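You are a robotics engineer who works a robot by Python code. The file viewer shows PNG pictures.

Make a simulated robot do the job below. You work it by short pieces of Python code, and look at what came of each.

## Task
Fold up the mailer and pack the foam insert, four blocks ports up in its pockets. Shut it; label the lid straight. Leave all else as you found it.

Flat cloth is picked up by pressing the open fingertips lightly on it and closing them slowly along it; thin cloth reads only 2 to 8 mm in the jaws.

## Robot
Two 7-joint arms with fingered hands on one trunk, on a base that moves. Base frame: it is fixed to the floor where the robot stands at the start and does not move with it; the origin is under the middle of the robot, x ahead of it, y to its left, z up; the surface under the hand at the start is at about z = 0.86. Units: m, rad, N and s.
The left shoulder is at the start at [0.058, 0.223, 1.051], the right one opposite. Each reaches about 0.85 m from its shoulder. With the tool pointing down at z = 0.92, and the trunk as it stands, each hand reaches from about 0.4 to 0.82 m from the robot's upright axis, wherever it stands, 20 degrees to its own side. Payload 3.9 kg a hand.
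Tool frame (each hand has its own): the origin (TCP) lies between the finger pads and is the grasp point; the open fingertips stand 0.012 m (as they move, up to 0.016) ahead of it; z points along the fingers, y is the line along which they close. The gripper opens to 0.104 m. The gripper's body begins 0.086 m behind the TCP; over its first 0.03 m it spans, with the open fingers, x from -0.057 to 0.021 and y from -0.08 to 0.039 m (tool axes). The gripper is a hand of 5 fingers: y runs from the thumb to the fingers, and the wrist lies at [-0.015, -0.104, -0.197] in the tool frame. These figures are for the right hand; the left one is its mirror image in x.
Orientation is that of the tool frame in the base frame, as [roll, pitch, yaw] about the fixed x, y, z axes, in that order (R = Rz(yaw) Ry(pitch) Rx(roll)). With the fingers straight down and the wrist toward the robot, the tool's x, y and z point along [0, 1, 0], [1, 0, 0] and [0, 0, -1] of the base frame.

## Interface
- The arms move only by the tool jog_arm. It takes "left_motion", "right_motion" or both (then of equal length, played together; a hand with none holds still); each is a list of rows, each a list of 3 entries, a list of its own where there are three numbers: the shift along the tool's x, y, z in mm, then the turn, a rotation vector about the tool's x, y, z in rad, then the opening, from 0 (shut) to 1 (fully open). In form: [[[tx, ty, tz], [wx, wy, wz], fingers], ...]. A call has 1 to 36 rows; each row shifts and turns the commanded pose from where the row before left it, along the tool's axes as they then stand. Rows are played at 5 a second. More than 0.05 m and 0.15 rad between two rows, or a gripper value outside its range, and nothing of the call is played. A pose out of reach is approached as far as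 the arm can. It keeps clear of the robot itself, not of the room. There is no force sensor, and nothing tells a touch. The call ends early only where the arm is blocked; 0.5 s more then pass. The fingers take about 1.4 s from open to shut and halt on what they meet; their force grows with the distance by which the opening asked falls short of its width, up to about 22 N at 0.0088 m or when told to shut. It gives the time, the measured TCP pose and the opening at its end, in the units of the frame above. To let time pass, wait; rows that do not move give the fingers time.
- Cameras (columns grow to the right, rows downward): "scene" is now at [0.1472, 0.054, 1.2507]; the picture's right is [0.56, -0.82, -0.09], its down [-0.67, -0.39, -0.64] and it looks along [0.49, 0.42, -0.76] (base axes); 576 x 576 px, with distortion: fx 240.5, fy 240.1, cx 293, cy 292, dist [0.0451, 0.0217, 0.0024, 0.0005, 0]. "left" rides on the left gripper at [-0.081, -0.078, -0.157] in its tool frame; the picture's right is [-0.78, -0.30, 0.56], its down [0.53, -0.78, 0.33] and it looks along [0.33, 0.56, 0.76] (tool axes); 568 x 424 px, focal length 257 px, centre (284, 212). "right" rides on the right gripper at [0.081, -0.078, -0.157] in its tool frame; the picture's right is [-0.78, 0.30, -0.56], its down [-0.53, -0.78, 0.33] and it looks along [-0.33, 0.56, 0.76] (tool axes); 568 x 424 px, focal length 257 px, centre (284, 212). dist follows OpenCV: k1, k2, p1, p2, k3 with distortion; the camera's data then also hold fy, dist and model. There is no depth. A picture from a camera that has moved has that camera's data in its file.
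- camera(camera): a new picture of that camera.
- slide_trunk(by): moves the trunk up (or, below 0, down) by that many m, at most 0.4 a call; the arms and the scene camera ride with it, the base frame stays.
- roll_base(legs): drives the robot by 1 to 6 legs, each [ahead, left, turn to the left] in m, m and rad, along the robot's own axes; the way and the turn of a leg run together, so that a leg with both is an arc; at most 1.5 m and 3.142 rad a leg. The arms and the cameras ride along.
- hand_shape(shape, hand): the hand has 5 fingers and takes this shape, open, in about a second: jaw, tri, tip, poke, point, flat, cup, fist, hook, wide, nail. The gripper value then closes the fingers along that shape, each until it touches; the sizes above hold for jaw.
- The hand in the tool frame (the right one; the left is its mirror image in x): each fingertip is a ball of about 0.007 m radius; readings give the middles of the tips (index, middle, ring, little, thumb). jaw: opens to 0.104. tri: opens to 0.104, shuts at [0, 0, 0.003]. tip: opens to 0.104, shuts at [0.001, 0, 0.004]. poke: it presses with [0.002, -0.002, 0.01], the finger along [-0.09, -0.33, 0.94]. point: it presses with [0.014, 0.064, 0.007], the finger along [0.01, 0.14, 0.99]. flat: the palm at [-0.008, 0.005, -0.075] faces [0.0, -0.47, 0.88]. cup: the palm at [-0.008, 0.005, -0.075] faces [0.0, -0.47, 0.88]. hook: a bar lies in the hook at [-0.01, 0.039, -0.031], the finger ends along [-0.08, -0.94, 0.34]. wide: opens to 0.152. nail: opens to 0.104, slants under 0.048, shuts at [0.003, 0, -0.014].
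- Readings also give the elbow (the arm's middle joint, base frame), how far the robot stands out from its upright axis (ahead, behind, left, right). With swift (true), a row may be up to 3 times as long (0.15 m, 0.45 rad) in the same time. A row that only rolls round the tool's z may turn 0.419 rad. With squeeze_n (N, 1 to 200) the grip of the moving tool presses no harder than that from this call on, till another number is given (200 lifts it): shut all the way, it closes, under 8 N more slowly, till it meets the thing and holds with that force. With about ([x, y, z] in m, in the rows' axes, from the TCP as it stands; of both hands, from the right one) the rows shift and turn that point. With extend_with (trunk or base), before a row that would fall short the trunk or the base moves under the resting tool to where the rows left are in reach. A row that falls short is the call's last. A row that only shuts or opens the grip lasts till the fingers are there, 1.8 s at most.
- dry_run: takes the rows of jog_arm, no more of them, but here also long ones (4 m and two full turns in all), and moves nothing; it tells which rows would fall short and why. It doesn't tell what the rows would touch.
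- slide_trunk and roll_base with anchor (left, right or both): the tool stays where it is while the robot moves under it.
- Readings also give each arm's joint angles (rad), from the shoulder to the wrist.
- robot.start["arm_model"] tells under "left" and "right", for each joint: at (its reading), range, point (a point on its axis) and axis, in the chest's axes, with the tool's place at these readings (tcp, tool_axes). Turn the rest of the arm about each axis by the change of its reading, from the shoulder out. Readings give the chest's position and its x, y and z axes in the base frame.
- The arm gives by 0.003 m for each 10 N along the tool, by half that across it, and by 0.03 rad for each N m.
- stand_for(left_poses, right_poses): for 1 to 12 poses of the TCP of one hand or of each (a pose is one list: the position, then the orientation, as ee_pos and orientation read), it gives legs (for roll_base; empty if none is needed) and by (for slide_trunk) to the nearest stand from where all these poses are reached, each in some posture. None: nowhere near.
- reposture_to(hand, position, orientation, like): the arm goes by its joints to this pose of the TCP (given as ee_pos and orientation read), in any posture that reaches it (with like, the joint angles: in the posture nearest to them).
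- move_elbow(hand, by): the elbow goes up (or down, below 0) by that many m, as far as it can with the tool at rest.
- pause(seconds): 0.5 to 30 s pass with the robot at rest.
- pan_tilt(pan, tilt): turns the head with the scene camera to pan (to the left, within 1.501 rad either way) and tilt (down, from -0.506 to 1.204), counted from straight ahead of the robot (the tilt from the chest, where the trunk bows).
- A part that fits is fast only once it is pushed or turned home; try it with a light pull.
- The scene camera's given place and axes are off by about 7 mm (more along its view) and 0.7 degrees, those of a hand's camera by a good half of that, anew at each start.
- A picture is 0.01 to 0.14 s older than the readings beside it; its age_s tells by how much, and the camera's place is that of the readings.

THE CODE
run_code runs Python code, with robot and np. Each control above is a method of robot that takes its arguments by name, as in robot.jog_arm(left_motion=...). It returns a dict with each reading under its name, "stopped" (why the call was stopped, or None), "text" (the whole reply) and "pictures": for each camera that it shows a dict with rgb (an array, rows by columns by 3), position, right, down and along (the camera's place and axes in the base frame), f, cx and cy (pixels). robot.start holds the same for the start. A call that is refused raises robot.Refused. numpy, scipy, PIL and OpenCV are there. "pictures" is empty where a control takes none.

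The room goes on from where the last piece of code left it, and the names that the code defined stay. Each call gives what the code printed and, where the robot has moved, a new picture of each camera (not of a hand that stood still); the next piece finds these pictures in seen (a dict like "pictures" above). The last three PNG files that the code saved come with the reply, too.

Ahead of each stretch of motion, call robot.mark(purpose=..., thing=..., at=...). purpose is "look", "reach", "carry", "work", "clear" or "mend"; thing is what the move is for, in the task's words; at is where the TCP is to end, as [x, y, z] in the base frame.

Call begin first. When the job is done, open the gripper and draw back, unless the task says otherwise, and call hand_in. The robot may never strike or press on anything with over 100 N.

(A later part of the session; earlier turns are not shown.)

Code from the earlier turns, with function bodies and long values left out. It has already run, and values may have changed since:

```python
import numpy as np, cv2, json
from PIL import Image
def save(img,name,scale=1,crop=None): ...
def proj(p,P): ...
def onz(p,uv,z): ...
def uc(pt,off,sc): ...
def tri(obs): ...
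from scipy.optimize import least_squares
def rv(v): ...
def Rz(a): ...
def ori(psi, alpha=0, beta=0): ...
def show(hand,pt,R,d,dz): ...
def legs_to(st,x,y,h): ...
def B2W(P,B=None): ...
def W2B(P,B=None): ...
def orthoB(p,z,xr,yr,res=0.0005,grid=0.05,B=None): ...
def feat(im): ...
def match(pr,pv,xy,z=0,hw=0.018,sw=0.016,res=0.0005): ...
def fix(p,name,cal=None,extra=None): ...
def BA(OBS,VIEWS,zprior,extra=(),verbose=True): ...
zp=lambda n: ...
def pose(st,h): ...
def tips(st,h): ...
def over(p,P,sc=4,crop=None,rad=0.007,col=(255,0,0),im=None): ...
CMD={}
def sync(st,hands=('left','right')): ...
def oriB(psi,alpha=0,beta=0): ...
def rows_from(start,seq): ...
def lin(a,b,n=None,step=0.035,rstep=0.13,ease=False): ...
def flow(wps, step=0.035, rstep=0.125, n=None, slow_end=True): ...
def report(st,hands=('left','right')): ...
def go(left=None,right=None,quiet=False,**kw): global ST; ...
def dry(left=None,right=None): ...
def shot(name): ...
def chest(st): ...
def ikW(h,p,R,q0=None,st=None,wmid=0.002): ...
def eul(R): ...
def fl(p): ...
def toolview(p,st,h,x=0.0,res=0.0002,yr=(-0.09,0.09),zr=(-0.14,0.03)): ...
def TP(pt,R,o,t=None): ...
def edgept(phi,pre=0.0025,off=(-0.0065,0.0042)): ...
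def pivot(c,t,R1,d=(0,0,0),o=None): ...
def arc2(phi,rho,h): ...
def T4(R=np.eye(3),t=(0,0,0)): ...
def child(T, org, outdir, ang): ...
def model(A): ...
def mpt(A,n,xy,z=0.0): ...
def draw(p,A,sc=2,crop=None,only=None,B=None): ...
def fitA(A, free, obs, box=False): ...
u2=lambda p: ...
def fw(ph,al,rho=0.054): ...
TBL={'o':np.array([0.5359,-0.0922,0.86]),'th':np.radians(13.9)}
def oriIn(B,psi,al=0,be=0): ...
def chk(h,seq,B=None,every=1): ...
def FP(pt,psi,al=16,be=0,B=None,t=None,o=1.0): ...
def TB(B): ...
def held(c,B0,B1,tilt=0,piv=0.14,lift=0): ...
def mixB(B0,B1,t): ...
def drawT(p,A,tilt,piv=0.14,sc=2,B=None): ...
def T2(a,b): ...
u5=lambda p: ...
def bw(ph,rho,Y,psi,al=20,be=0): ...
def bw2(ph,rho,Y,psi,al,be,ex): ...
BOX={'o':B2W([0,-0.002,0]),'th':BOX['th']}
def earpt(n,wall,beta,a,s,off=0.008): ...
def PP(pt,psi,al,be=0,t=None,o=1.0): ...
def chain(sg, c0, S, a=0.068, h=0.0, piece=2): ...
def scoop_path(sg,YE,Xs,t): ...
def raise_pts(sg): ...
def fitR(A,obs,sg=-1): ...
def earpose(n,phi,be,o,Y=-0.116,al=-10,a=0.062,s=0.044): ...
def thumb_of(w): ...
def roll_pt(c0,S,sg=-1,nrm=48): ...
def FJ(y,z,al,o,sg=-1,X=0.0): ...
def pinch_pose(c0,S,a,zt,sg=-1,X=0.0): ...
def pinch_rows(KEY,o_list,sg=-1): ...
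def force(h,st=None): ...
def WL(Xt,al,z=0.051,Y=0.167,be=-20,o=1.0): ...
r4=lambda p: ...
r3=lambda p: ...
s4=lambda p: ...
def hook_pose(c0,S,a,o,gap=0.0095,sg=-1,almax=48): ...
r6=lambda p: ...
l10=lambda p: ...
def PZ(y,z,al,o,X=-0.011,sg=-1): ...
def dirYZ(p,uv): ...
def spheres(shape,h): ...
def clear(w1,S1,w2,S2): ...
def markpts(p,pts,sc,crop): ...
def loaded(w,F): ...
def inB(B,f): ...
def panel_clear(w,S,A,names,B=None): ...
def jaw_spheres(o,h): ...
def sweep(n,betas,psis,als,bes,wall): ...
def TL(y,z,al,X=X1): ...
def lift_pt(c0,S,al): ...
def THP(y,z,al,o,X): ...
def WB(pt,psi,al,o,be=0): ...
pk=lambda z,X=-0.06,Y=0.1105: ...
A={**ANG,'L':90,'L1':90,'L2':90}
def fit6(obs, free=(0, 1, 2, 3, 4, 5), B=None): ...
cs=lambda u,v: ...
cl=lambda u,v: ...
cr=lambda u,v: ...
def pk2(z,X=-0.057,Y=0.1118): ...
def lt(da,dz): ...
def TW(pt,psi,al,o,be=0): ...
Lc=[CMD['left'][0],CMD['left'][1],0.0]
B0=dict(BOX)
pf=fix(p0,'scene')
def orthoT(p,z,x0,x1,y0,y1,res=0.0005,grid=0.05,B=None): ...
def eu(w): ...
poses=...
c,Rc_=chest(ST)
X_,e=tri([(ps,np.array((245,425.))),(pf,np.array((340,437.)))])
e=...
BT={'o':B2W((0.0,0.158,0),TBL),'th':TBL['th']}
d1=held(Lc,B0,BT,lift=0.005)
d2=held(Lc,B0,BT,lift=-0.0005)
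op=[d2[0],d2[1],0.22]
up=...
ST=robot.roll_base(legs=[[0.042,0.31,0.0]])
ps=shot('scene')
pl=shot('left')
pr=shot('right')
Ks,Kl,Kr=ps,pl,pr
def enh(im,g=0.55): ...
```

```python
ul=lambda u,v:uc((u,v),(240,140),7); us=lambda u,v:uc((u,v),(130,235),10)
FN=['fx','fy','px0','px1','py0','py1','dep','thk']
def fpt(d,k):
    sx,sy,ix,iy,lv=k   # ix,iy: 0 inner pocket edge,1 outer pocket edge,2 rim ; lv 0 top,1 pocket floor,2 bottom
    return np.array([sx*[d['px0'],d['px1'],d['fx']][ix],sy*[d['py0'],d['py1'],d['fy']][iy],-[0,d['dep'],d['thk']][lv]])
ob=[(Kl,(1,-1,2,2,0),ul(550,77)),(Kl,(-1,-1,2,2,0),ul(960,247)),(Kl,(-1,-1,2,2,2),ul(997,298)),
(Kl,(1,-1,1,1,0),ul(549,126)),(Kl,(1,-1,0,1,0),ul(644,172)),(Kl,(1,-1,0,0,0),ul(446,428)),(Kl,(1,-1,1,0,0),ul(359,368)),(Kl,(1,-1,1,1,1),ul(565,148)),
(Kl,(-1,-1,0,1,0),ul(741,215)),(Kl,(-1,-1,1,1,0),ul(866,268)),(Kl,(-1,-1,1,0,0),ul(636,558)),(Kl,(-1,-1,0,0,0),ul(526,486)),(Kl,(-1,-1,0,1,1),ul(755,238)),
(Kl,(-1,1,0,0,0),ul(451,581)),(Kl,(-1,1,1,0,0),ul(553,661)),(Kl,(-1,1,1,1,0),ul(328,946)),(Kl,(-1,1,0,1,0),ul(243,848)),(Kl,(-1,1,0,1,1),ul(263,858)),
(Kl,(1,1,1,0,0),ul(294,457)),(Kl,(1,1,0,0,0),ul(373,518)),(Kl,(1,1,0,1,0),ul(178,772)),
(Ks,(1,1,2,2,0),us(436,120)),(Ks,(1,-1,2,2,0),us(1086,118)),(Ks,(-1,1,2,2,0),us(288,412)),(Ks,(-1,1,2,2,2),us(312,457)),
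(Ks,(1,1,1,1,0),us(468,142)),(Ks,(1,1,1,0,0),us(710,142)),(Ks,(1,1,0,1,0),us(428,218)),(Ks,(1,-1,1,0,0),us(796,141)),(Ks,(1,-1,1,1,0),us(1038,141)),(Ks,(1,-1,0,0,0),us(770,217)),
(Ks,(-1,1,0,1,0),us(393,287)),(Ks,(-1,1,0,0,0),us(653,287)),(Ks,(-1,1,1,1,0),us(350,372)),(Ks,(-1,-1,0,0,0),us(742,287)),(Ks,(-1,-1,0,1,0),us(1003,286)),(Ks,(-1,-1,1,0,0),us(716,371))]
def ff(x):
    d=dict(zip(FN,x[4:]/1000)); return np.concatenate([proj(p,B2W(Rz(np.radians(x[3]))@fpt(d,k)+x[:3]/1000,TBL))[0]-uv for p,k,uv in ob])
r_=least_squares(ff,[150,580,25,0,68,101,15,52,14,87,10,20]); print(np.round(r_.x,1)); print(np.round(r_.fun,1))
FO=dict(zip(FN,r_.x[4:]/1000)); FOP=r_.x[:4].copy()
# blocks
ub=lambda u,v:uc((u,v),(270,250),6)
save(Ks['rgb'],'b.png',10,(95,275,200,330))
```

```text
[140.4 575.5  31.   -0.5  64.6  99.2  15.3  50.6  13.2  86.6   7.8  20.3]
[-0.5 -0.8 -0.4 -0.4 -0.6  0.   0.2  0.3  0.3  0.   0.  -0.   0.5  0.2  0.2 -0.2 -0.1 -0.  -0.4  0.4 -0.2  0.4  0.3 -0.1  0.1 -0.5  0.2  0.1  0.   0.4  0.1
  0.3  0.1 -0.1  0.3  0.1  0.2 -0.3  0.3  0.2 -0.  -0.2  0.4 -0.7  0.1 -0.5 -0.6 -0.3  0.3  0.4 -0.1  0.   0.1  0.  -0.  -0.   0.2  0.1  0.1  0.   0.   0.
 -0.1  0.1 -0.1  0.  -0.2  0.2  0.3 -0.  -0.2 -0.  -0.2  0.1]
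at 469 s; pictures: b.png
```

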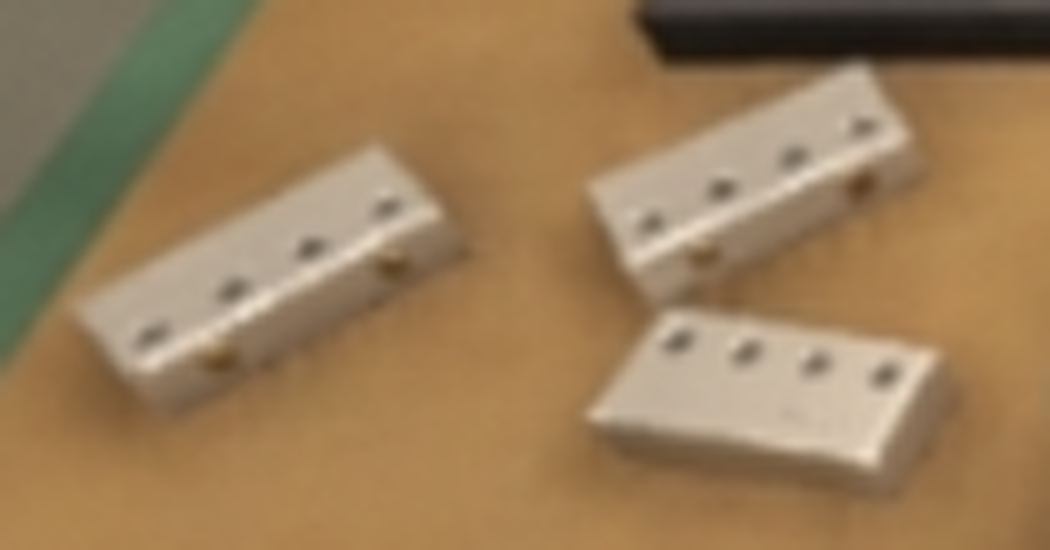

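```python
u3=lambda u,v:uc((u,v),(95,275),10)
# block frame: x across (holes at -x for sign +1), y along
obB={'B':[(Kl,(1,-1,0),ub(331,59)),(Kl,(-1,-1,0),ub(474,56)),(Kl,(-1,1,0),ub(444,421)),(Kl,(1,1,0),ub(297,402)),(Kl,(-1,1,1),ub(482,432)),
          (Ks,(1,-1,0),u3(860,60)),(Ks,(-1,-1,0),u3(913,132)),(Ks,(-1,1,0),u3(636,268)),(Ks,(1,1,0),u3(586,188)),(Ks,(-1,1,1),u3(655,302))],
     'C':[(Kl,(1,-1,0),ub(81,562)),(Kl,(-1,-1,0),ub(219,556)),(Kl,(-1,1,0),ub(218,1011)),(Kl,(1,1,0),ub(67,985)),(Kl,(-1,-1,1),ub(260,566)),(Kl,(-1,1,1),ub(266,1003)),
          (Ks,(1,-1,0),u3(378,145)),(Ks,(-1,-1,0),u3(442,213)),(Ks,(-1,1,0),u3(137,378)),(Ks,(1,1,0),u3(74,308)),(Ks,(-1,1,1),u3(170,412)),(Ks,(-1,-1,1),u3(470,250))],
     'A':[(Kl,(1,-1,0),ub(862,164)),(Kl,(-1,-1,0),ub(1020,322)),(Kl,(-1,1,0),ub(672,589)),(Kl,(1,1,0),ub(549,413)),(Kl,(-1,-1,1),ub(1037,345)),
          (Ks,(1,1,0),u3(668,308)),(Ks,(1,-1,0),u3(942,351)),(Ks,(-1,-1,0),u3(878,465)),(Ks,(-1,1,0),u3(584,418)),(Ks,(-1,-1,1),u3(885,492))],
     'D':[(Ks,(-1,1,0),us(62,172)),(Ks,(1,1,0),us(152,118)),(Ks,(1,-1,0),us(304,215)),(Ks,(-1,-1,0),us(195,277)),(Ks,(-1,-1,1),us(213,303)),(Ks,(1,-1,1),us(318,243))]}
def fb(x):
    out=[]
    for i,k in enumerate('ABCD'):
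        c=np.r_[x[4+3*i:6+3*i],x[3]]/1000; R=Rz(np.radians(x[6+3*i]))
        for p,(a,b,l),uv in obB[k]: out.append(proj(p,B2W(c+R@np.array([a*x[0],b*x[1],-l*x[2]])/1000,TBL))[0]-uv)
    return np.concatenate(out)
r_=least_squares(fb,[16,34,20,27,-48,600,-12,20,625,42,-10,730,42,165,735,-40]); print(np.round(r_.x,1)); print(np.round(r_.fun,1))
BLK={k:r_.x[4+3*i:7+3*i].copy() for i,k in enumerate('ABCD')}; BD=r_.x[:4].copy()
for L_,S_ in [((424,95),(863,125)),((402,368),(652,223)),((169,605),(387,207)),((167,943),(152,335)),((863,239),(885,374)),((619,429),(679,341))]:
    X_,e=tri([(Kl,np.array(ub(*L_))),(Ks,np.array(u3(*S_)))]); print(W2B(X_,TBL),e)
# kit board corners
for L_,S_ in [((750,154),(592,492))]:
    X_,e=tri([(Kl,np.array(uc(L_,(0,0),2))),(Ks,np.array(uc(S_,(0,0),2)))]); print('board',W2B(X_,TBL),e)
```

```text
[ 16.9  35.8  14.8  26.2 -48.3 600.8 -12.   24.6 628.8  37.2  -5.9 737.1  46.6 174.6 742.9 -37.5]
[-0.1 -0.2 -0.2  0.4 -0.  -0.   0.3 -0.2 -0.3 -0.6 -0.1  0.2 -0.3  0.3 -1.   0.2  0.2  0.3  0.5  1.  -0.1  0.1 -0.3 -0.1  0.8 -0.3 -0.4 -0.3 -0.1 -0.2  0.2
  0.4 -0.3  0.5 -0.9 -0.  -0.2 -0.  -0.3  0.2  0.4 -0.5 -0.   0.1  0.5 -0.2  0.3 -0.1 -0.5 -0.5 -0.3 -0.3  0.1  0.1 -0.3 -0.  -1.1  0.5 -0.5 -0.  -0.7  0.7
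 -0.3 -0.  -0.8  0.2  0.9  0.1 -0.5 -0.5 -0.2 -0.7  0.4  0.5  0.3  0.4]
[0.0355 0.6028 0.0276] [array([-0.1, -0.2]), array([-0.1,  0.1])]
[0.0035 0.6465 0.0261] [array([-0.2, -0.6]), array([-0.2,  0.2])]
[0.0114 0.7151 0.025 ] [array([-0. , -0.4]), array([-0.2,  0.1])]
[-0.0287  0.7522  0.0251] [array([ 0.1, -0.7]), array([-0.3,  0.1])]
[-0.047   0.5727  0.0281] [array([-0.2, -0.6]), array([-0.2,  0.2])]
[-0.0354  0.6255  0.0275] [array([-0.1, -0.4]), array([-0.1,  0.1])]
board [0.2314 0.2969 0.007 ] [array([-0.2, -0.2]), array([-0. ,  0.2])]
at 469 s; pictures: none, as the robot has not moved
```

```python
u2_=lambda u,v:np.array(uc((u,v),(0,0),2))
for nm,L_,S_ in [('lab BL',(845,329),(447,563)),('lab FL',(1017,399),(430,616)),('lab BR',(1006,148),(545,567)),('disp BL',(780,357),(430,553)),('disp FL',(1030,480),(403,628))]:
    X_,e=tri([(Kl,u2_(*L_)),(Ks,u2_(*S_))]); print(nm,W2B(X_,TBL),e)
Image.fromarray(draw(Ks,A,5,(275,170,445,340),only=['L','F','R','TU','D','B'])).save('b.png')
Image.fromarray(draw(Kr,A,4,(140,20,390,250),only=['L','F','R','TU','D'])).save('c.png')
ST=robot.hand_shape(shape='tri',hand='left'); CMD['left'][2]=1.0
print(np.round(np.array(ST['left_fingertips']),4))
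```

```text
lab BL [-0.0028  0.4709  0.088 ] [array([-0., -0.]), array([-0.,  0.])]
lab FL [-0.0781  0.4755  0.0847] [array([0.5, 0.7]), array([ 0.1, -0.2])]
lab BR [-0.0076  0.3555  0.0836] [array([-0.4, -0.4]), array([-0.1,  0.2])]
disp BL [0.0178 0.4956 0.0852] [array([0.3, 0.4]), array([ 0.1, -0.2])]
disp FL [-0.0953  0.5016  0.0841] [array([-1.2, -1.9]), array([-0.5,  0.6])]
[[-0.0088  0.0588  0.0028]
 [ 0.009   0.058   0.0036]
 [ 0.0249 -0.0071 -0.0509]
 [ 0.0364 -0.0077 -0.0574]
 [ 0.     -0.0592  0.0018]]
at 470 s; pictures: scene, left, b.png, c.png
```

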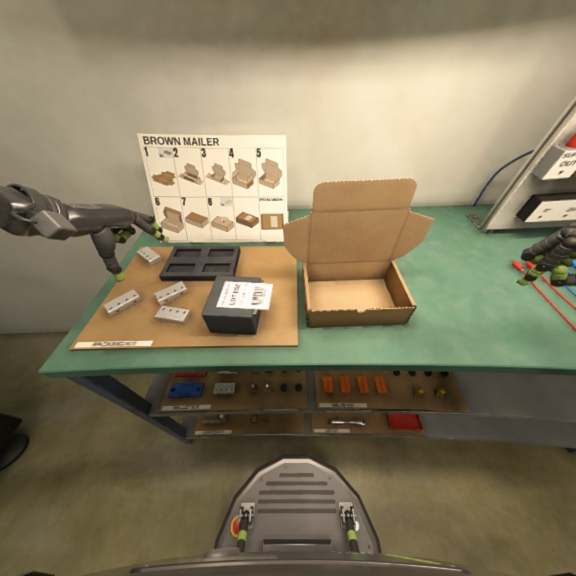

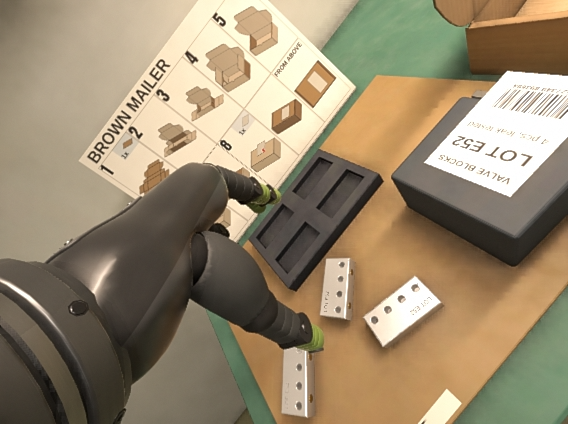

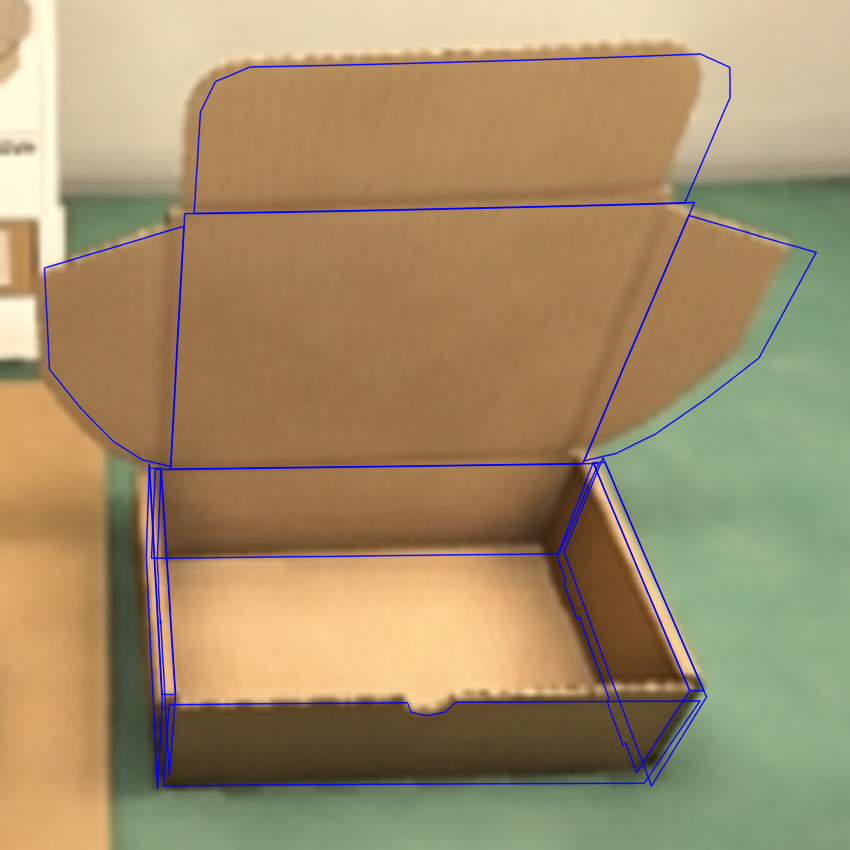

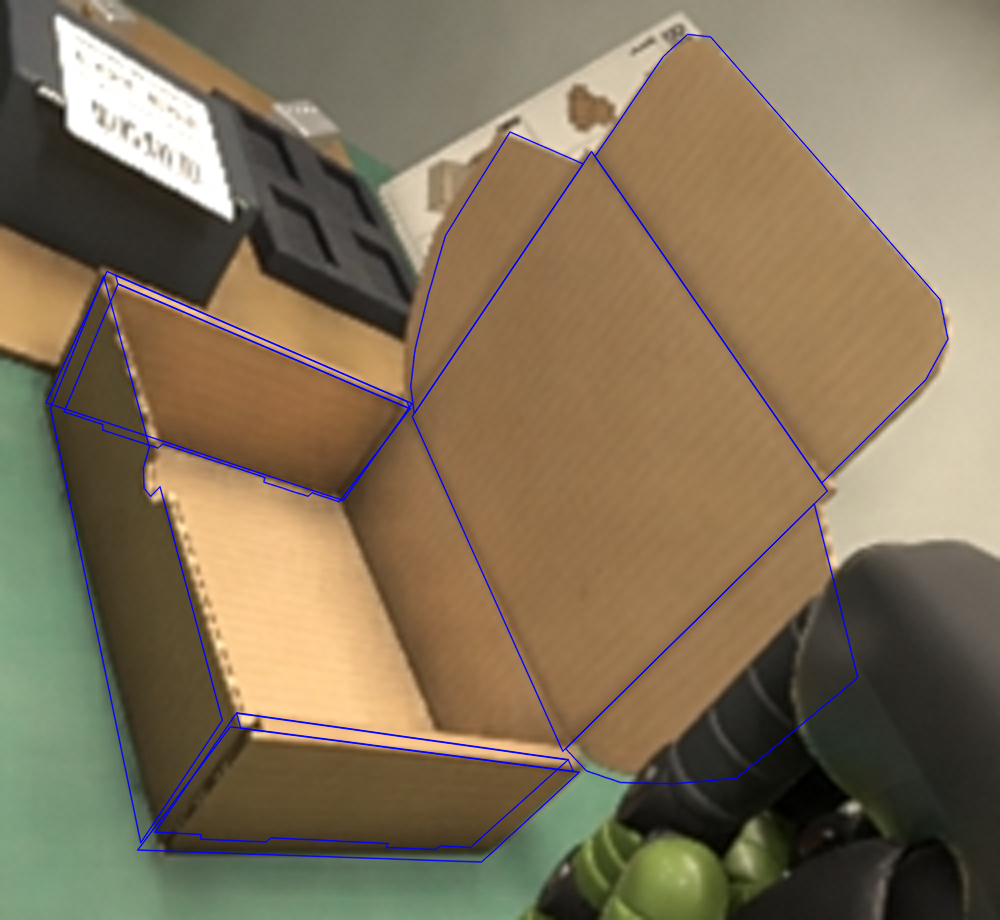

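```python
cs=lambda u,v:uc((u,v),(275,170),5); cr=lambda u,v:uc((u,v),(140,20),4)
obs=[(Ks,(-0.078,0.1192,0.073),cs(158,699)),(Ks,(-0.078,-0.1192,0.073),cs(702,681)),(Ks,(0.078,-0.1192,0.073),cs(585,450)),(Ks,(0.078,0.1192,0.073),cs(135,466)),(Ks,(0.0753,-0.1108,0.0035),cs(542,545)),
(Ks,(-0.078,0.1192,0.002),cs(163,779)),(Ks,(-0.078,-0.1192,0.002),cs(648,767)),
(Kr,(-0.078,-0.1192,0.073),cr(256,733)),(Kr,(-0.078,-0.1192,0.002),cr(163,852)),(Kr,(0.078,-0.1192,0.073),cr(580,760)),(Kr,(-0.078,0.118,0.073),cr(105,272)),(Kr,(0.0753,0.1108,0.0035),cr(343,501)),
(Kl,(0.078,0.1192,0.073),u2_(930,62)),(Kl,(0.078,0.1192,0.002),u2_(940,152))]
v=fit6(obs,(0,1,2,5)); v=fit6(obs,(0,1,5))
BOX.update(o=B2W((v[0]/1000,v[1]/1000,0)),th=BOX['th']+np.radians(v[5]))
print(W2B(BOX['o'],TBL),np.degrees(BOX['th']-TBL['th']))
A,_=fitA(A,['B','DR','DL'],[(Ks,'LID',(0.150,0.107),cs(170,213)),(Ks,'LID',(0.150,-0.107),cs(670,194)),(Ks,'DR',(0.061,0.124),cs(790,243)),(Ks,'DL',(0.061,-0.124),cs(38,272)),(Kr,'LID',(0.150,0.107),cr(592,150)),(Kr,'LID',(0.150,-0.107),cr(836,490)),(Kr,'DL',(0.061,-0.124),cr(512,130))])
Image.fromarray(draw(Ks,A,5,(275,170,445,340),only=['L','F','R','TU','D','B'])).save('b.png')
Image.fromarray(draw(Kr,A,4,(140,20,390,250),only=['L','F','R','TU','D'])).save('c.png')
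```

```text
t mm, rot deg [2.6 2.3 0.2 0.  0.  2.5] res [ 0.8  1.1  0.7  0.1  1.  -0.6  0.2  0.  -0.6 -0.2 -1.2  2.7  0.5  1.  -0.3  0.2 -0.6  0.9  2.   1.  -0.9 -0.7 -1.4 -0.8 -2.4 -0.9 -1.2  0.1]
t mm, rot deg [2.6 2.3 0.  0.  0.  2.4] res [ 0.8  1.1  0.6  0.2  0.9 -0.5  0.3  0.1 -0.6 -0.2 -1.2  2.7  0.4  1.  -0.3  0.3 -0.6  1.   1.9  1.1 -0.9 -0.6 -1.4 -0.7 -2.4 -0.7 -1.3  0.2]
[0.0026 0.1603 0.    ] 2.4427421646424854
fit {'B': np.float64(90.4), 'DR': np.float64(4.0), 'DL': np.float64(-3.0)} res [ 0.3 -0.6  0.4 -1.2  0.8 -0.5 -1.2 -1.5 -0.4 -0.7  0.1 -0.3 -0.6 -0.5]
at 470 s; pictures: b.png, c.png
```

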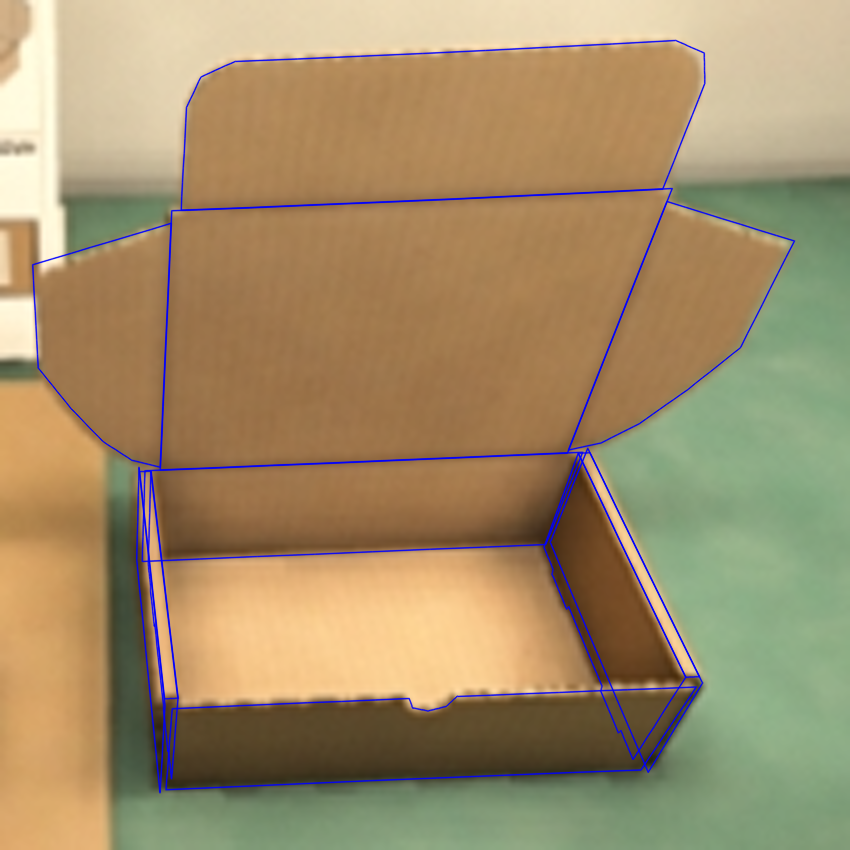

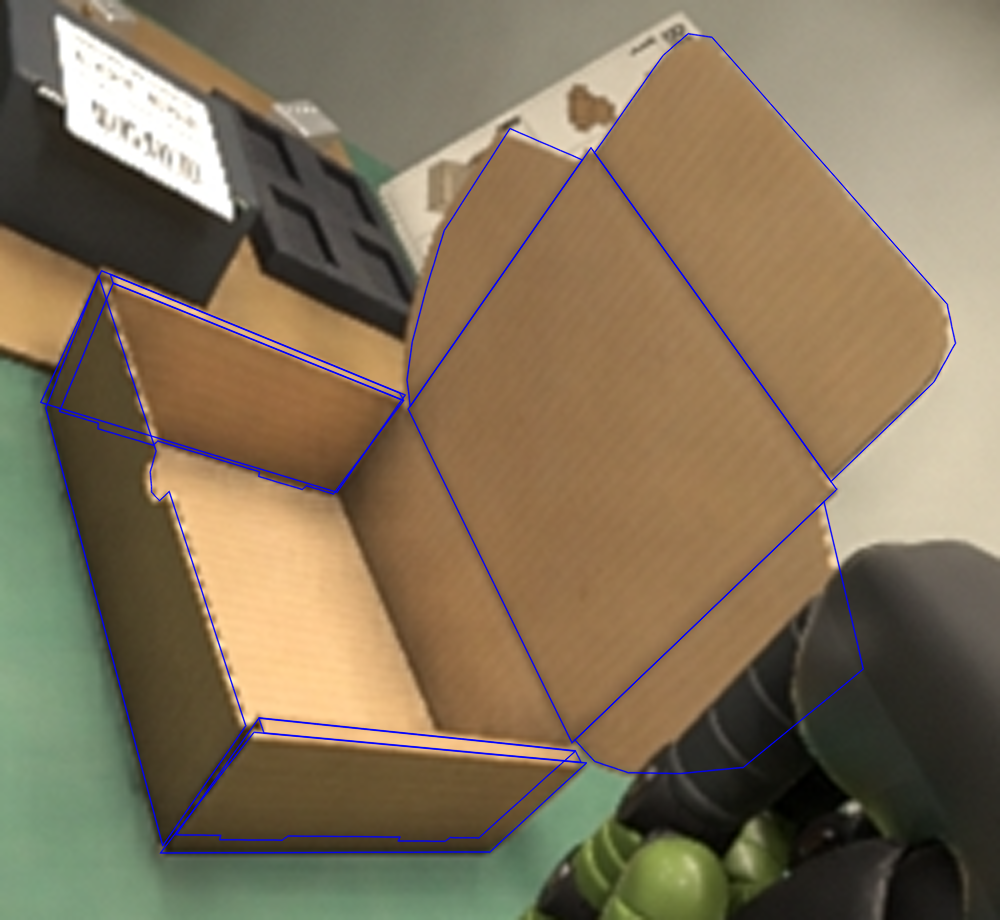

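```python
FB={'o':B2W((FOP[0]/1000,FOP[1]/1000,0),TBL),'th':TBL['th']+np.radians(FOP[3])}
def GW(B,pt,psi,al,o,be=0): return [B2W(pt,B),Rz(B['th'])@ori(psi,al,be),o]
hv=GW(FB,(0,0.035,0.062),0,1.5,0.46)
sq=flow([CMD['left'],GW(FB,(-0.05,0.038,0.125),-8,4,0.6),hv],step=0.035)
dry(left=sq)
robot.mark(purpose='reach',thing='foam insert',at=[float(v) for v in B2W((0,0.035,0.032),FB)])
go(left=sq)
print(np.round(np.array(ST['left_fingertips']),4))
Fl=shot('left'); Fs=shot('scene'); Fr=shot('right')
def foam_lines(d,zt):
    L=[[(sx*d['fx'],sy*d['fy'],zt) for sx,sy in[(1,1),(1,-1),(-1,-1),(-1,1),(1,1)]]]
    for sx in(1,-1):
        for sy in(1,-1): L.append([(sx*d[a],sy*d[b],zt) for a,b in[('px0','py0'),('px1','py0'),('px1','py1'),('px0','py1'),('px0','py0')]])
    return L
def drawL(p,lines,B,sc,crop,g=0.55,im=None,col=(0,0,255)):
    x0,y0,x1,y1=crop
    if im is None: im=cv2.resize(enh(p['rgb'],g)[y0:y1,x0:x1],None,fx=sc,fy=sc,interpolation=cv2.INTER_CUBIC)
    for l in lines:
        for a,b in zip(l[:-1],l[1:]):
            uv=(proj(p,B2W(np.linspace(a,b,6),B))-[x0,y0]+0.5)*sc-0.5
            for u,v in zip(uv[:-1],uv[1:]):
                if np.abs(np.r_[u,v]).max()<5000: cv2.line(im,tuple(np.round(u*4).astype(int)),tuple(np.round(v*4).astype(int)),col,1,cv2.LINE_AA,2)
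    return im
Image.fromarray(drawL(Fl,foam_lines(FO,0.031),FB,4,(200,110,460,380))).save('a.png')
save(Fs['rgb'],'b.png',8,(110,170,250,290))
```

```text
every row is in reach
left fingertips at the last pose, as now bent (base frame): [[0.581, 0.541, 0.919], [0.582, 0.559, 0.919], [0.512, 0.559, 0.976], [0.509, 0.569, 0.983], [0.468, 0.522, 0.919]]
left tcpB [0.158  0.4465 0.0613] err mm [ 0.8  2.6 -0.7] rot [-0.003  0.002 -0.001] open 0.0478 idx [0.1881 0.4357 0.0585] thb [0.1261 0.4481 0.058 ] q [ 1.31  0.81 -1.18  1.35  1.   -1.09  0.55]
[[-0.0092  0.0306  0.0036]
 [ 0.0089  0.0316  0.0039]
 [ 0.025  -0.007  -0.0546]
 [ 0.0367 -0.0084 -0.0613]
 [ 0.     -0.032   0.0025]]
at 474 s; pictures: scene, left, a.png, b.png
```

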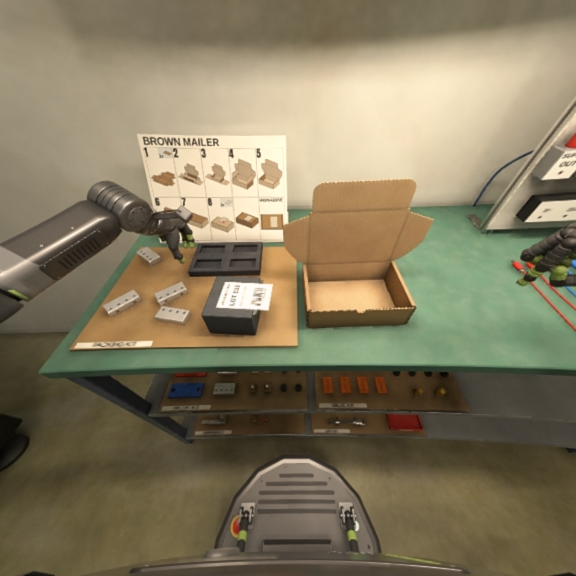

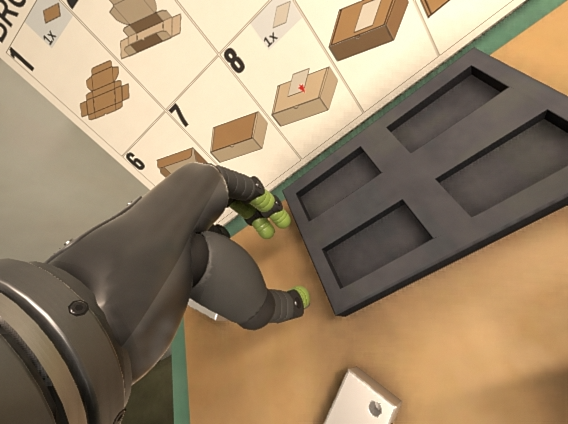

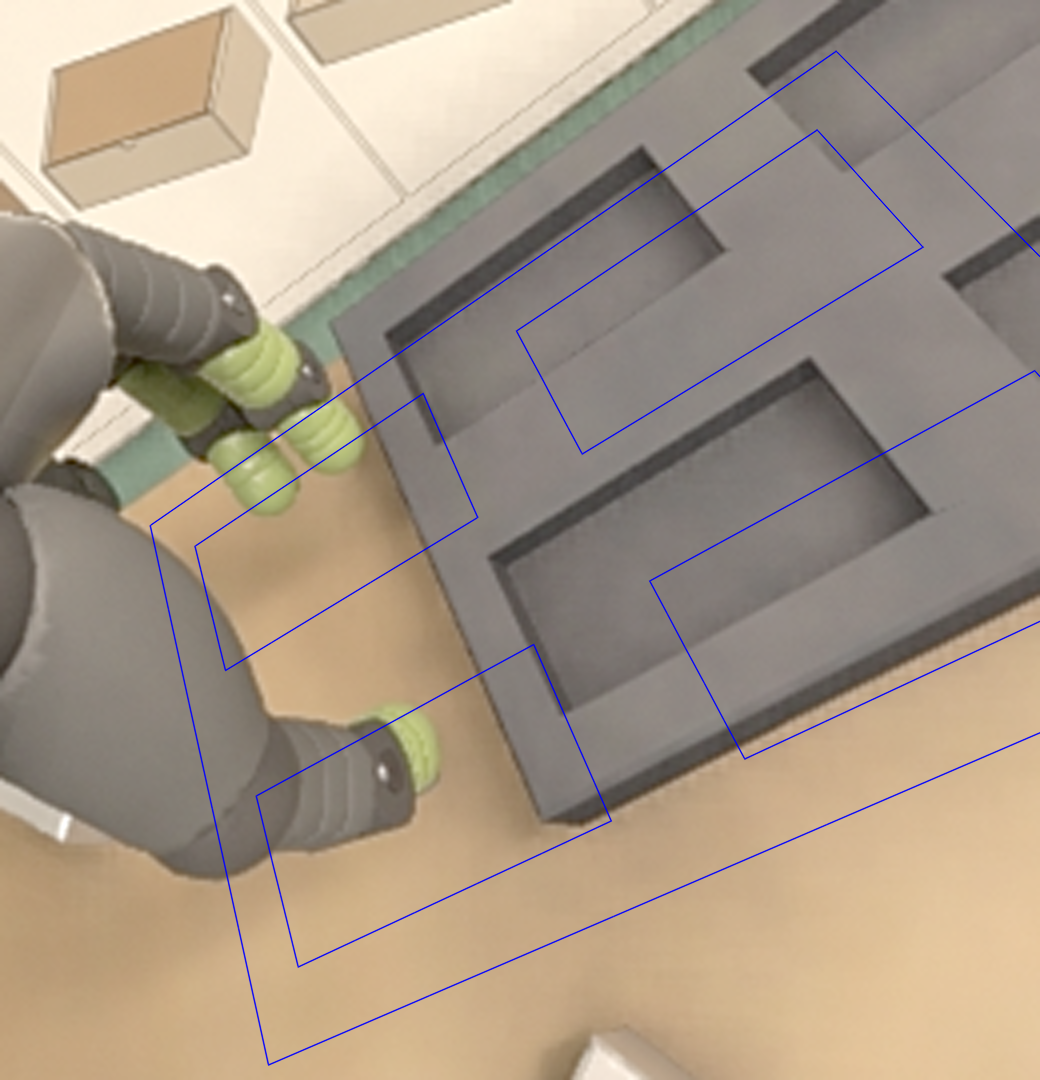

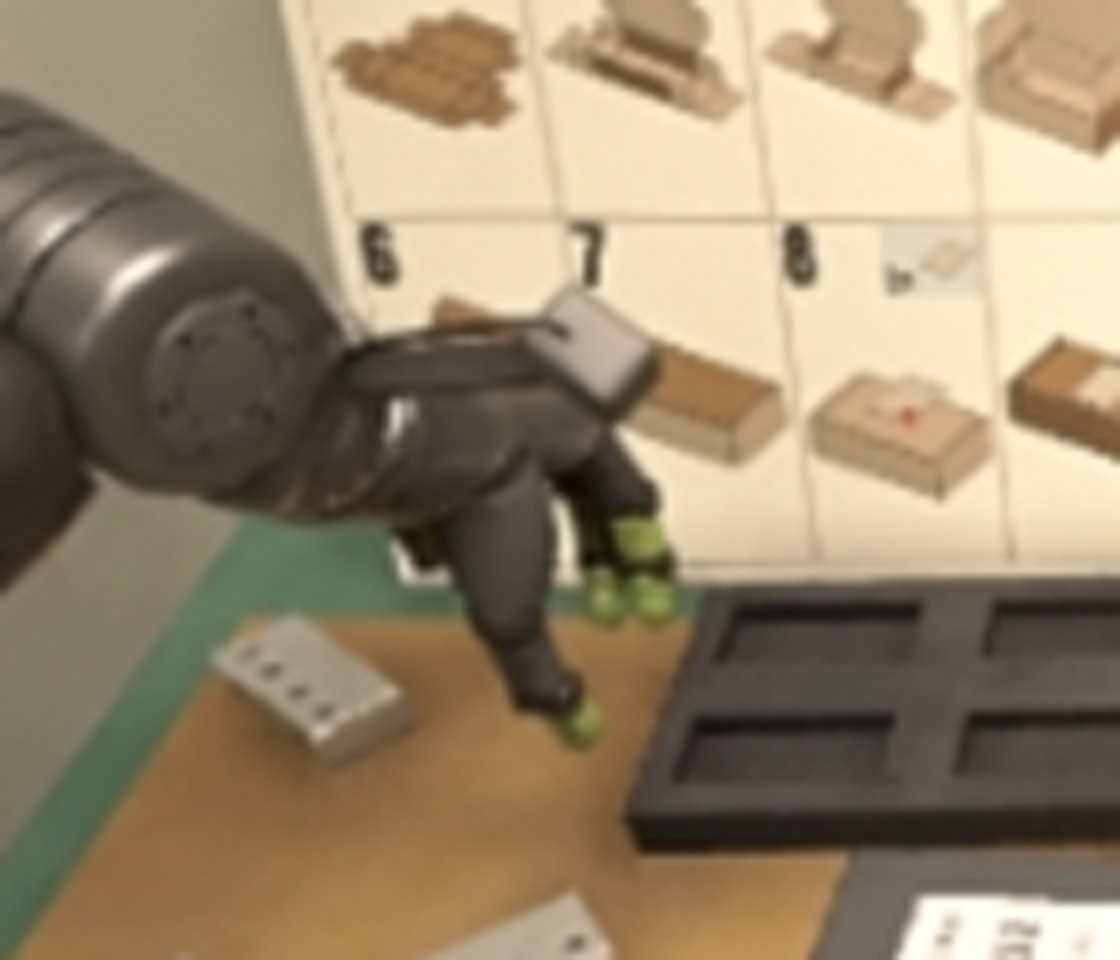

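```python
ul=lambda u,v:uc((u,v),(200,110),4); us=lambda u,v:uc((u,v),(110,170),8)
Fl2=shot('left'); print('still moving?',np.abs(Fl2['rgb'].astype(int)-Fl['rgb']).mean())
ob2=[(Fl,(1,1,2,2,0),ul(331,323)),(Fl,(-1,1,2,2,0),ul(541,821)),
(Fl,(1,1,1,1,0),ul(383,334)),(Fl,(1,1,1,0,0),ul(642,146)),(Fl,(1,1,0,0,0),ul(727,251)),(Fl,(1,1,0,1,0),ul(438,445)),(Fl,(1,1,1,1,1),ul(398,348)),(Fl,(1,1,1,0,1),ul(640,176)),
(Fl,(-1,1,0,1,0),ul(488,557)),(Fl,(-1,1,0,0,0),ul(809,358)),(Fl,(-1,1,1,0,0),ul(932,511)),(Fl,(-1,1,1,1,0),ul(564,714)),(Fl,(-1,1,0,1,1),ul(508,572)),(Fl,(-1,1,0,0,1),ul(800,386)),
(Fl,(1,-1,1,0,0),ul(747,70)),(Fl,(1,-1,0,0,0),ul(843,172)),(Fl,(-1,-1,0,0,0),ul(942,276)),(Fl,(1,-1,2,2,0),np.array((476,49.5))),(Fl,(1,-1,1,1,0),np.array((471.5,65.5))),(Fl,(1,-1,0,1,0),np.array((508,89.))),
(Fs,(1,1,2,2,0),us(706,590)),(Fs,(-1,1,2,2,0),us(626,818)),(Fs,(-1,1,2,2,2),us(642,852)),(Fs,(1,1,1,1,0),us(738,606)),(Fs,(1,1,1,0,0),us(922,604)),(Fs,(1,1,0,1,0),us(716,661)),(Fs,(-1,1,0,1,0),us(698,716)),(Fs,(-1,1,0,0,0),us(897,715)),(Fs,(-1,1,1,1,0),us(672,783))]
def ff2(x):
    d=dict(zip(FN,x[4:]/1000)); return np.concatenate([proj(p,B2W(Rz(np.radians(x[3]))@fpt(d,k)+x[:3]/1000,TBL))[0]-uv for p,k,uv in ob2])
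r_=least_squares(ff2,[150,510,25,0,68,101,15,52,14,87,10,20]); print(np.round(r_.x,1)); print(np.round(r_.fun,1))
FO2=dict(zip(FN,r_.x[4:]/1000)); FOP2=r_.x[:4].copy()
FB={'o':B2W((FOP2[0]/1000,FOP2[1]/1000,0),TBL),'th':TBL['th']+np.radians(FOP2[3])}
Image.fromarray(drawL(Fl2,foam_lines(FO2,FOP2[2]/1000),FB,3,(240,20,568,340))).save('a.png')
d=np.abs(Fs['rgb'].astype(int)-Ks['rgb']).astype(np.uint8); save(np.clip(d.astype(int)*3,0,255).astype(np.uint8),'b.png',2)
```

```text
still moving? 3.509396591815041
[163.7 503.1  28.5   0.8  65.5 100.7  15.2  51.6  13.9  88.    8.2  19.2]
[-0.3  0.7 -1.  -1.5  0.6  0.4 -0.5  1.  -1.1  1.4 -0.1  0.8  1.   0.1  2.9 -1.8  0.2  0.4 -0.9  1.2 -1.4  1.8 -0.5  0.7 -0.7 -1.1  3.6 -1.8  0.4  0.2  0.7
  0.5  0.5  0.3 -2.  -2.2 -0.8  0.6 -0.1 -1.   1.1 -1.   0.  -0.7  0.3 -0.1  0.2 -0.3  1.1 -0.4  0.2  0.3  0.   0.1  0.6 -0.2  0.1  0.2]
at 474 s; pictures: a.png, b.png
```

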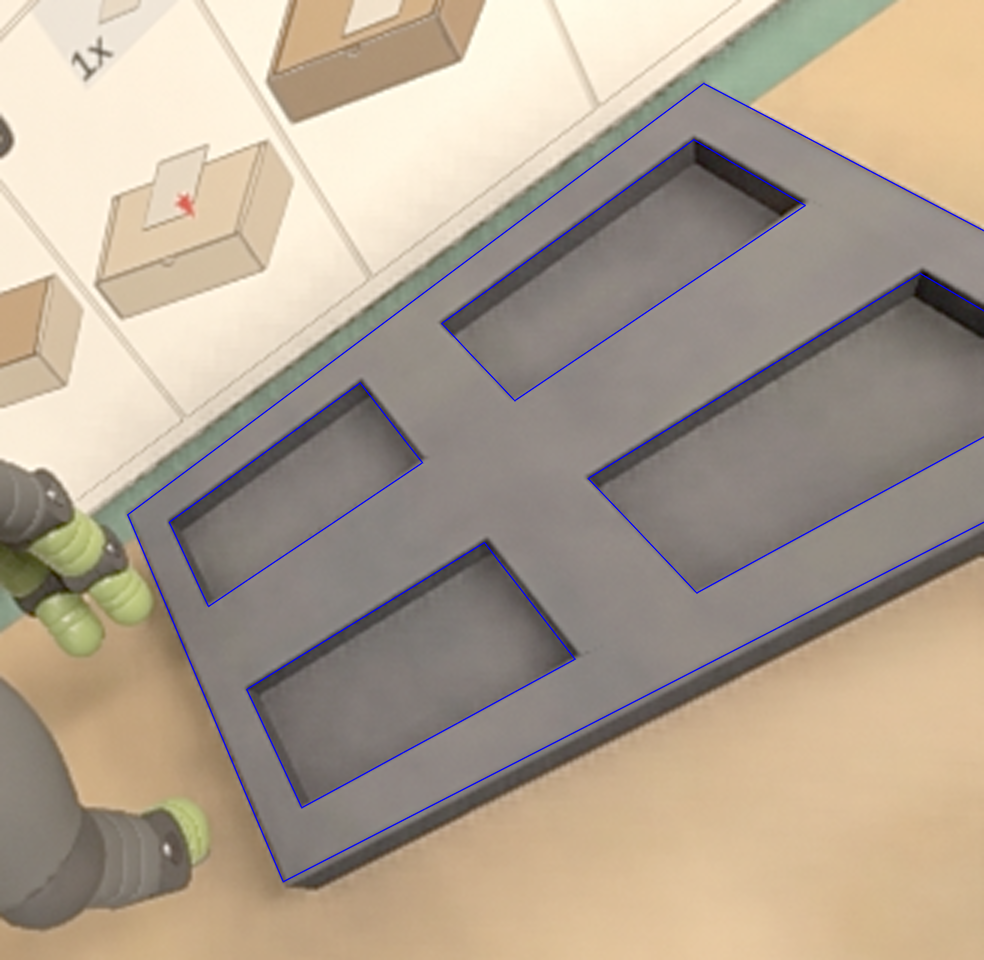

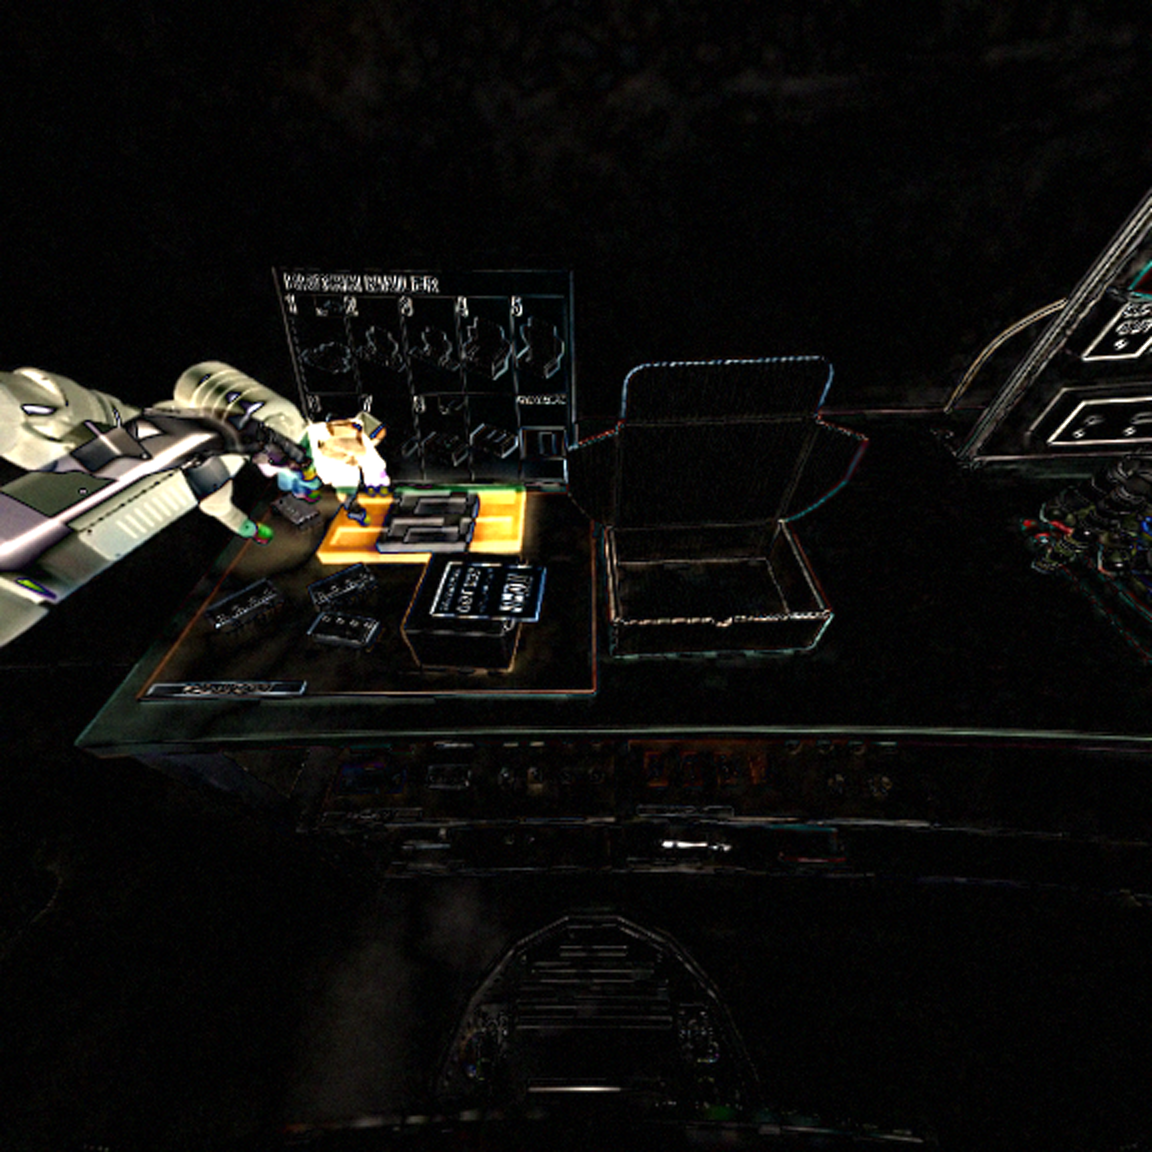

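```python
FO=FO2; FOP=FOP2
g0=GW(FB,(0,0.035,0.0308),0,1.5,0.44)
sq=flow([CMD['left'],GW(FB,(-0.003,0.045,0.055),0,1.5,0.44),GW(FB,(0,0.035,0.042),0,1.5,0.44),g0],step=0.022)
robot.mark(purpose='reach',thing='foam insert',at=[float(v) for v in g0[0]])
go(left=sq)
print(W2B(tips(ST,'left'),FB),force('left'))
Fl=shot('left'); Fs=shot('scene')
Image.fromarray(drawL(Fl,foam_lines(FO,FOP[2]/1000),FB,4,(200,110,460,380))).save('a.png')
```

```text
left tcpB [0.1794 0.3734 0.033 ] err mm [2.9 2.8 2.2] rot [-0.001 -0.    -0.   ] open 0.0466 idx [0.2092 0.3629 0.0298] thb [0.149  0.3744 0.0292] q [ 1.29  0.62 -1.2   1.26  0.86 -1.09  0.68]
[[ 0.0329  0.0282  0.0298]
 [ 0.033   0.0463  0.03  ]
 [-0.0057  0.0629  0.0874]
 [-0.0072  0.0746  0.094 ]
 [-0.0276  0.0379  0.0292]] [19.3 18.4  7.6]
at 476 s; pictures: scene, left, a.png
```

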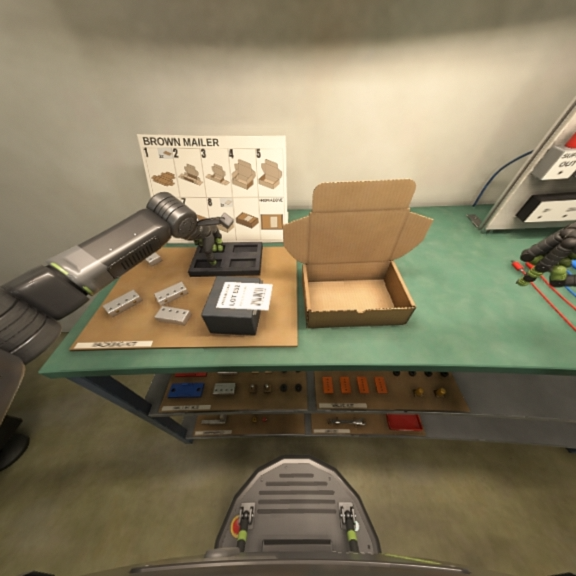

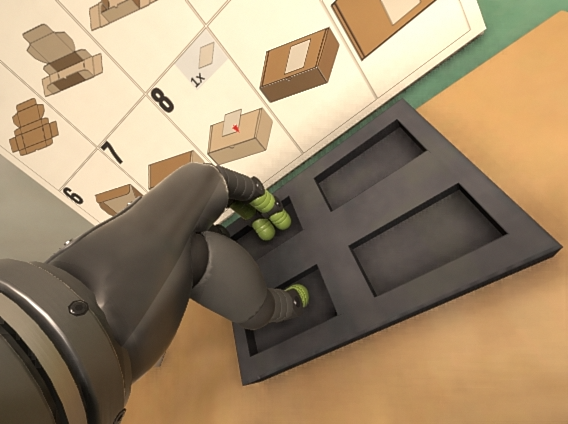

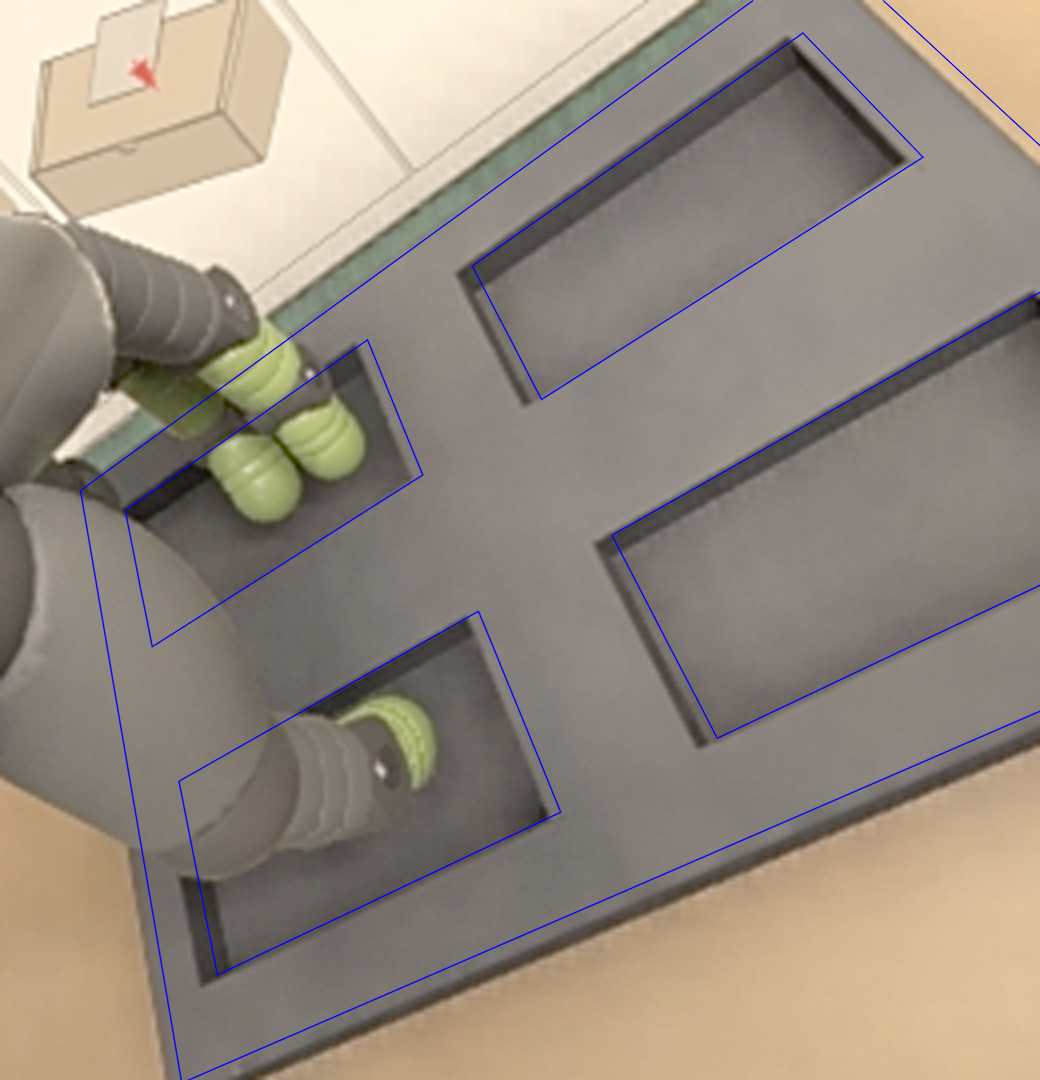

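```python
ob3=[(Fl,(1,1,1,0,0),ul(358,344)),(Fl,(1,1,0,0,0),ul(415,479)),(Fl,(-1,1,0,0,0),ul(468,617)),(Fl,(-1,1,1,0,0),ul(548,819)),(Fl,(-1,1,1,1,0),ul(201,987)),
(Fl,(1,-1,1,0,0),ul(456,272)),(Fl,(1,-1,1,1,0),ul(790,38)),(Fl,(1,-1,0,1,0),ul(908,162)),(Fl,(1,-1,0,0,0),ul(526,406)),(Fl,(-1,-1,0,0,0),ul(594,544)),(Fl,(-1,-1,1,0,0),ul(699,748)),(Fl,(-1,-1,0,1,0),ul(1034,293)),
(Fl,(1,-1,1,1,1),ul(797,68)),(Fl,(-1,-1,0,0,1),ul(614,556)),(Fl,(1,-1,1,0,1),ul(478,287)),(Fl,(-1,1,1,1,1),ul(228,962)),(Fl,(1,-1,2,2,0),np.array((400.5,98))),(Fl,(-1,-1,2,2,0),np.array((562,247.))),(Fl,(-1,1,2,2,0),np.array((243,383.)))]
def fitfoam(obs,x0,free,B=None):
    x0=np.array(x0,float)
    def f(y):
        x=x0.copy(); x[free]=y; d=dict(zip(FN,x[4:]/1000)); return np.concatenate([proj(p,B2W(Rz(np.radians(x[3]))@fpt(d,k)+x[:3]/1000,B or TBL))[0]-uv for p,k,uv in obs])
    r_=least_squares(f,x0[free]); x=x0.copy(); x[free]=r_.x; print(np.round(x,1),'rms %.2f'%np.sqrt(np.mean(r_.fun**2))); return x
x0=np.r_[FOP,[FO[k]*1000 for k in FN]]
x=fitfoam(ob3,x0,[0,1,3,4,5,6,7,8,9,10])
x=fitfoam(ob3+[o for o in ob2 if o[0] is not ob2[-1][0]],x0,[0,1,2,3,4,5,6,7,8,9,10])
x=fitfoam(ob3+ob2,x0,[0,1,2,3,4,5,6,7,8,9,10])
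ST=robot.pause(seconds=0.5); report(ST,['left'])
```

```text
[164.  505.8  28.5   0.8  67.3 101.   15.4  51.8  13.4  88.5   8.2  19.2] rms 0.85
[160.5 503.9  34.7   0.8  64.3  97.4  14.8  49.8  13.1  85.2   7.8  19.2] rms 1.12
[160.7 503.9  34.2   0.8  64.4  97.6  14.8  49.9  13.1  85.3   7.7  19.2] rms 1.08
left tcpB [0.1794 0.3734 0.0329] err mm [2.9 2.8 2.1] rot [-0.002  0.001 -0.   ] open 0.0466 idx [0.2092 0.3629 0.0297] thb [0.149  0.3744 0.0291] q [ 1.29  0.62 -1.2   1.26  0.86 -1.1   0.68]
at 476 s; pictures: scene
```

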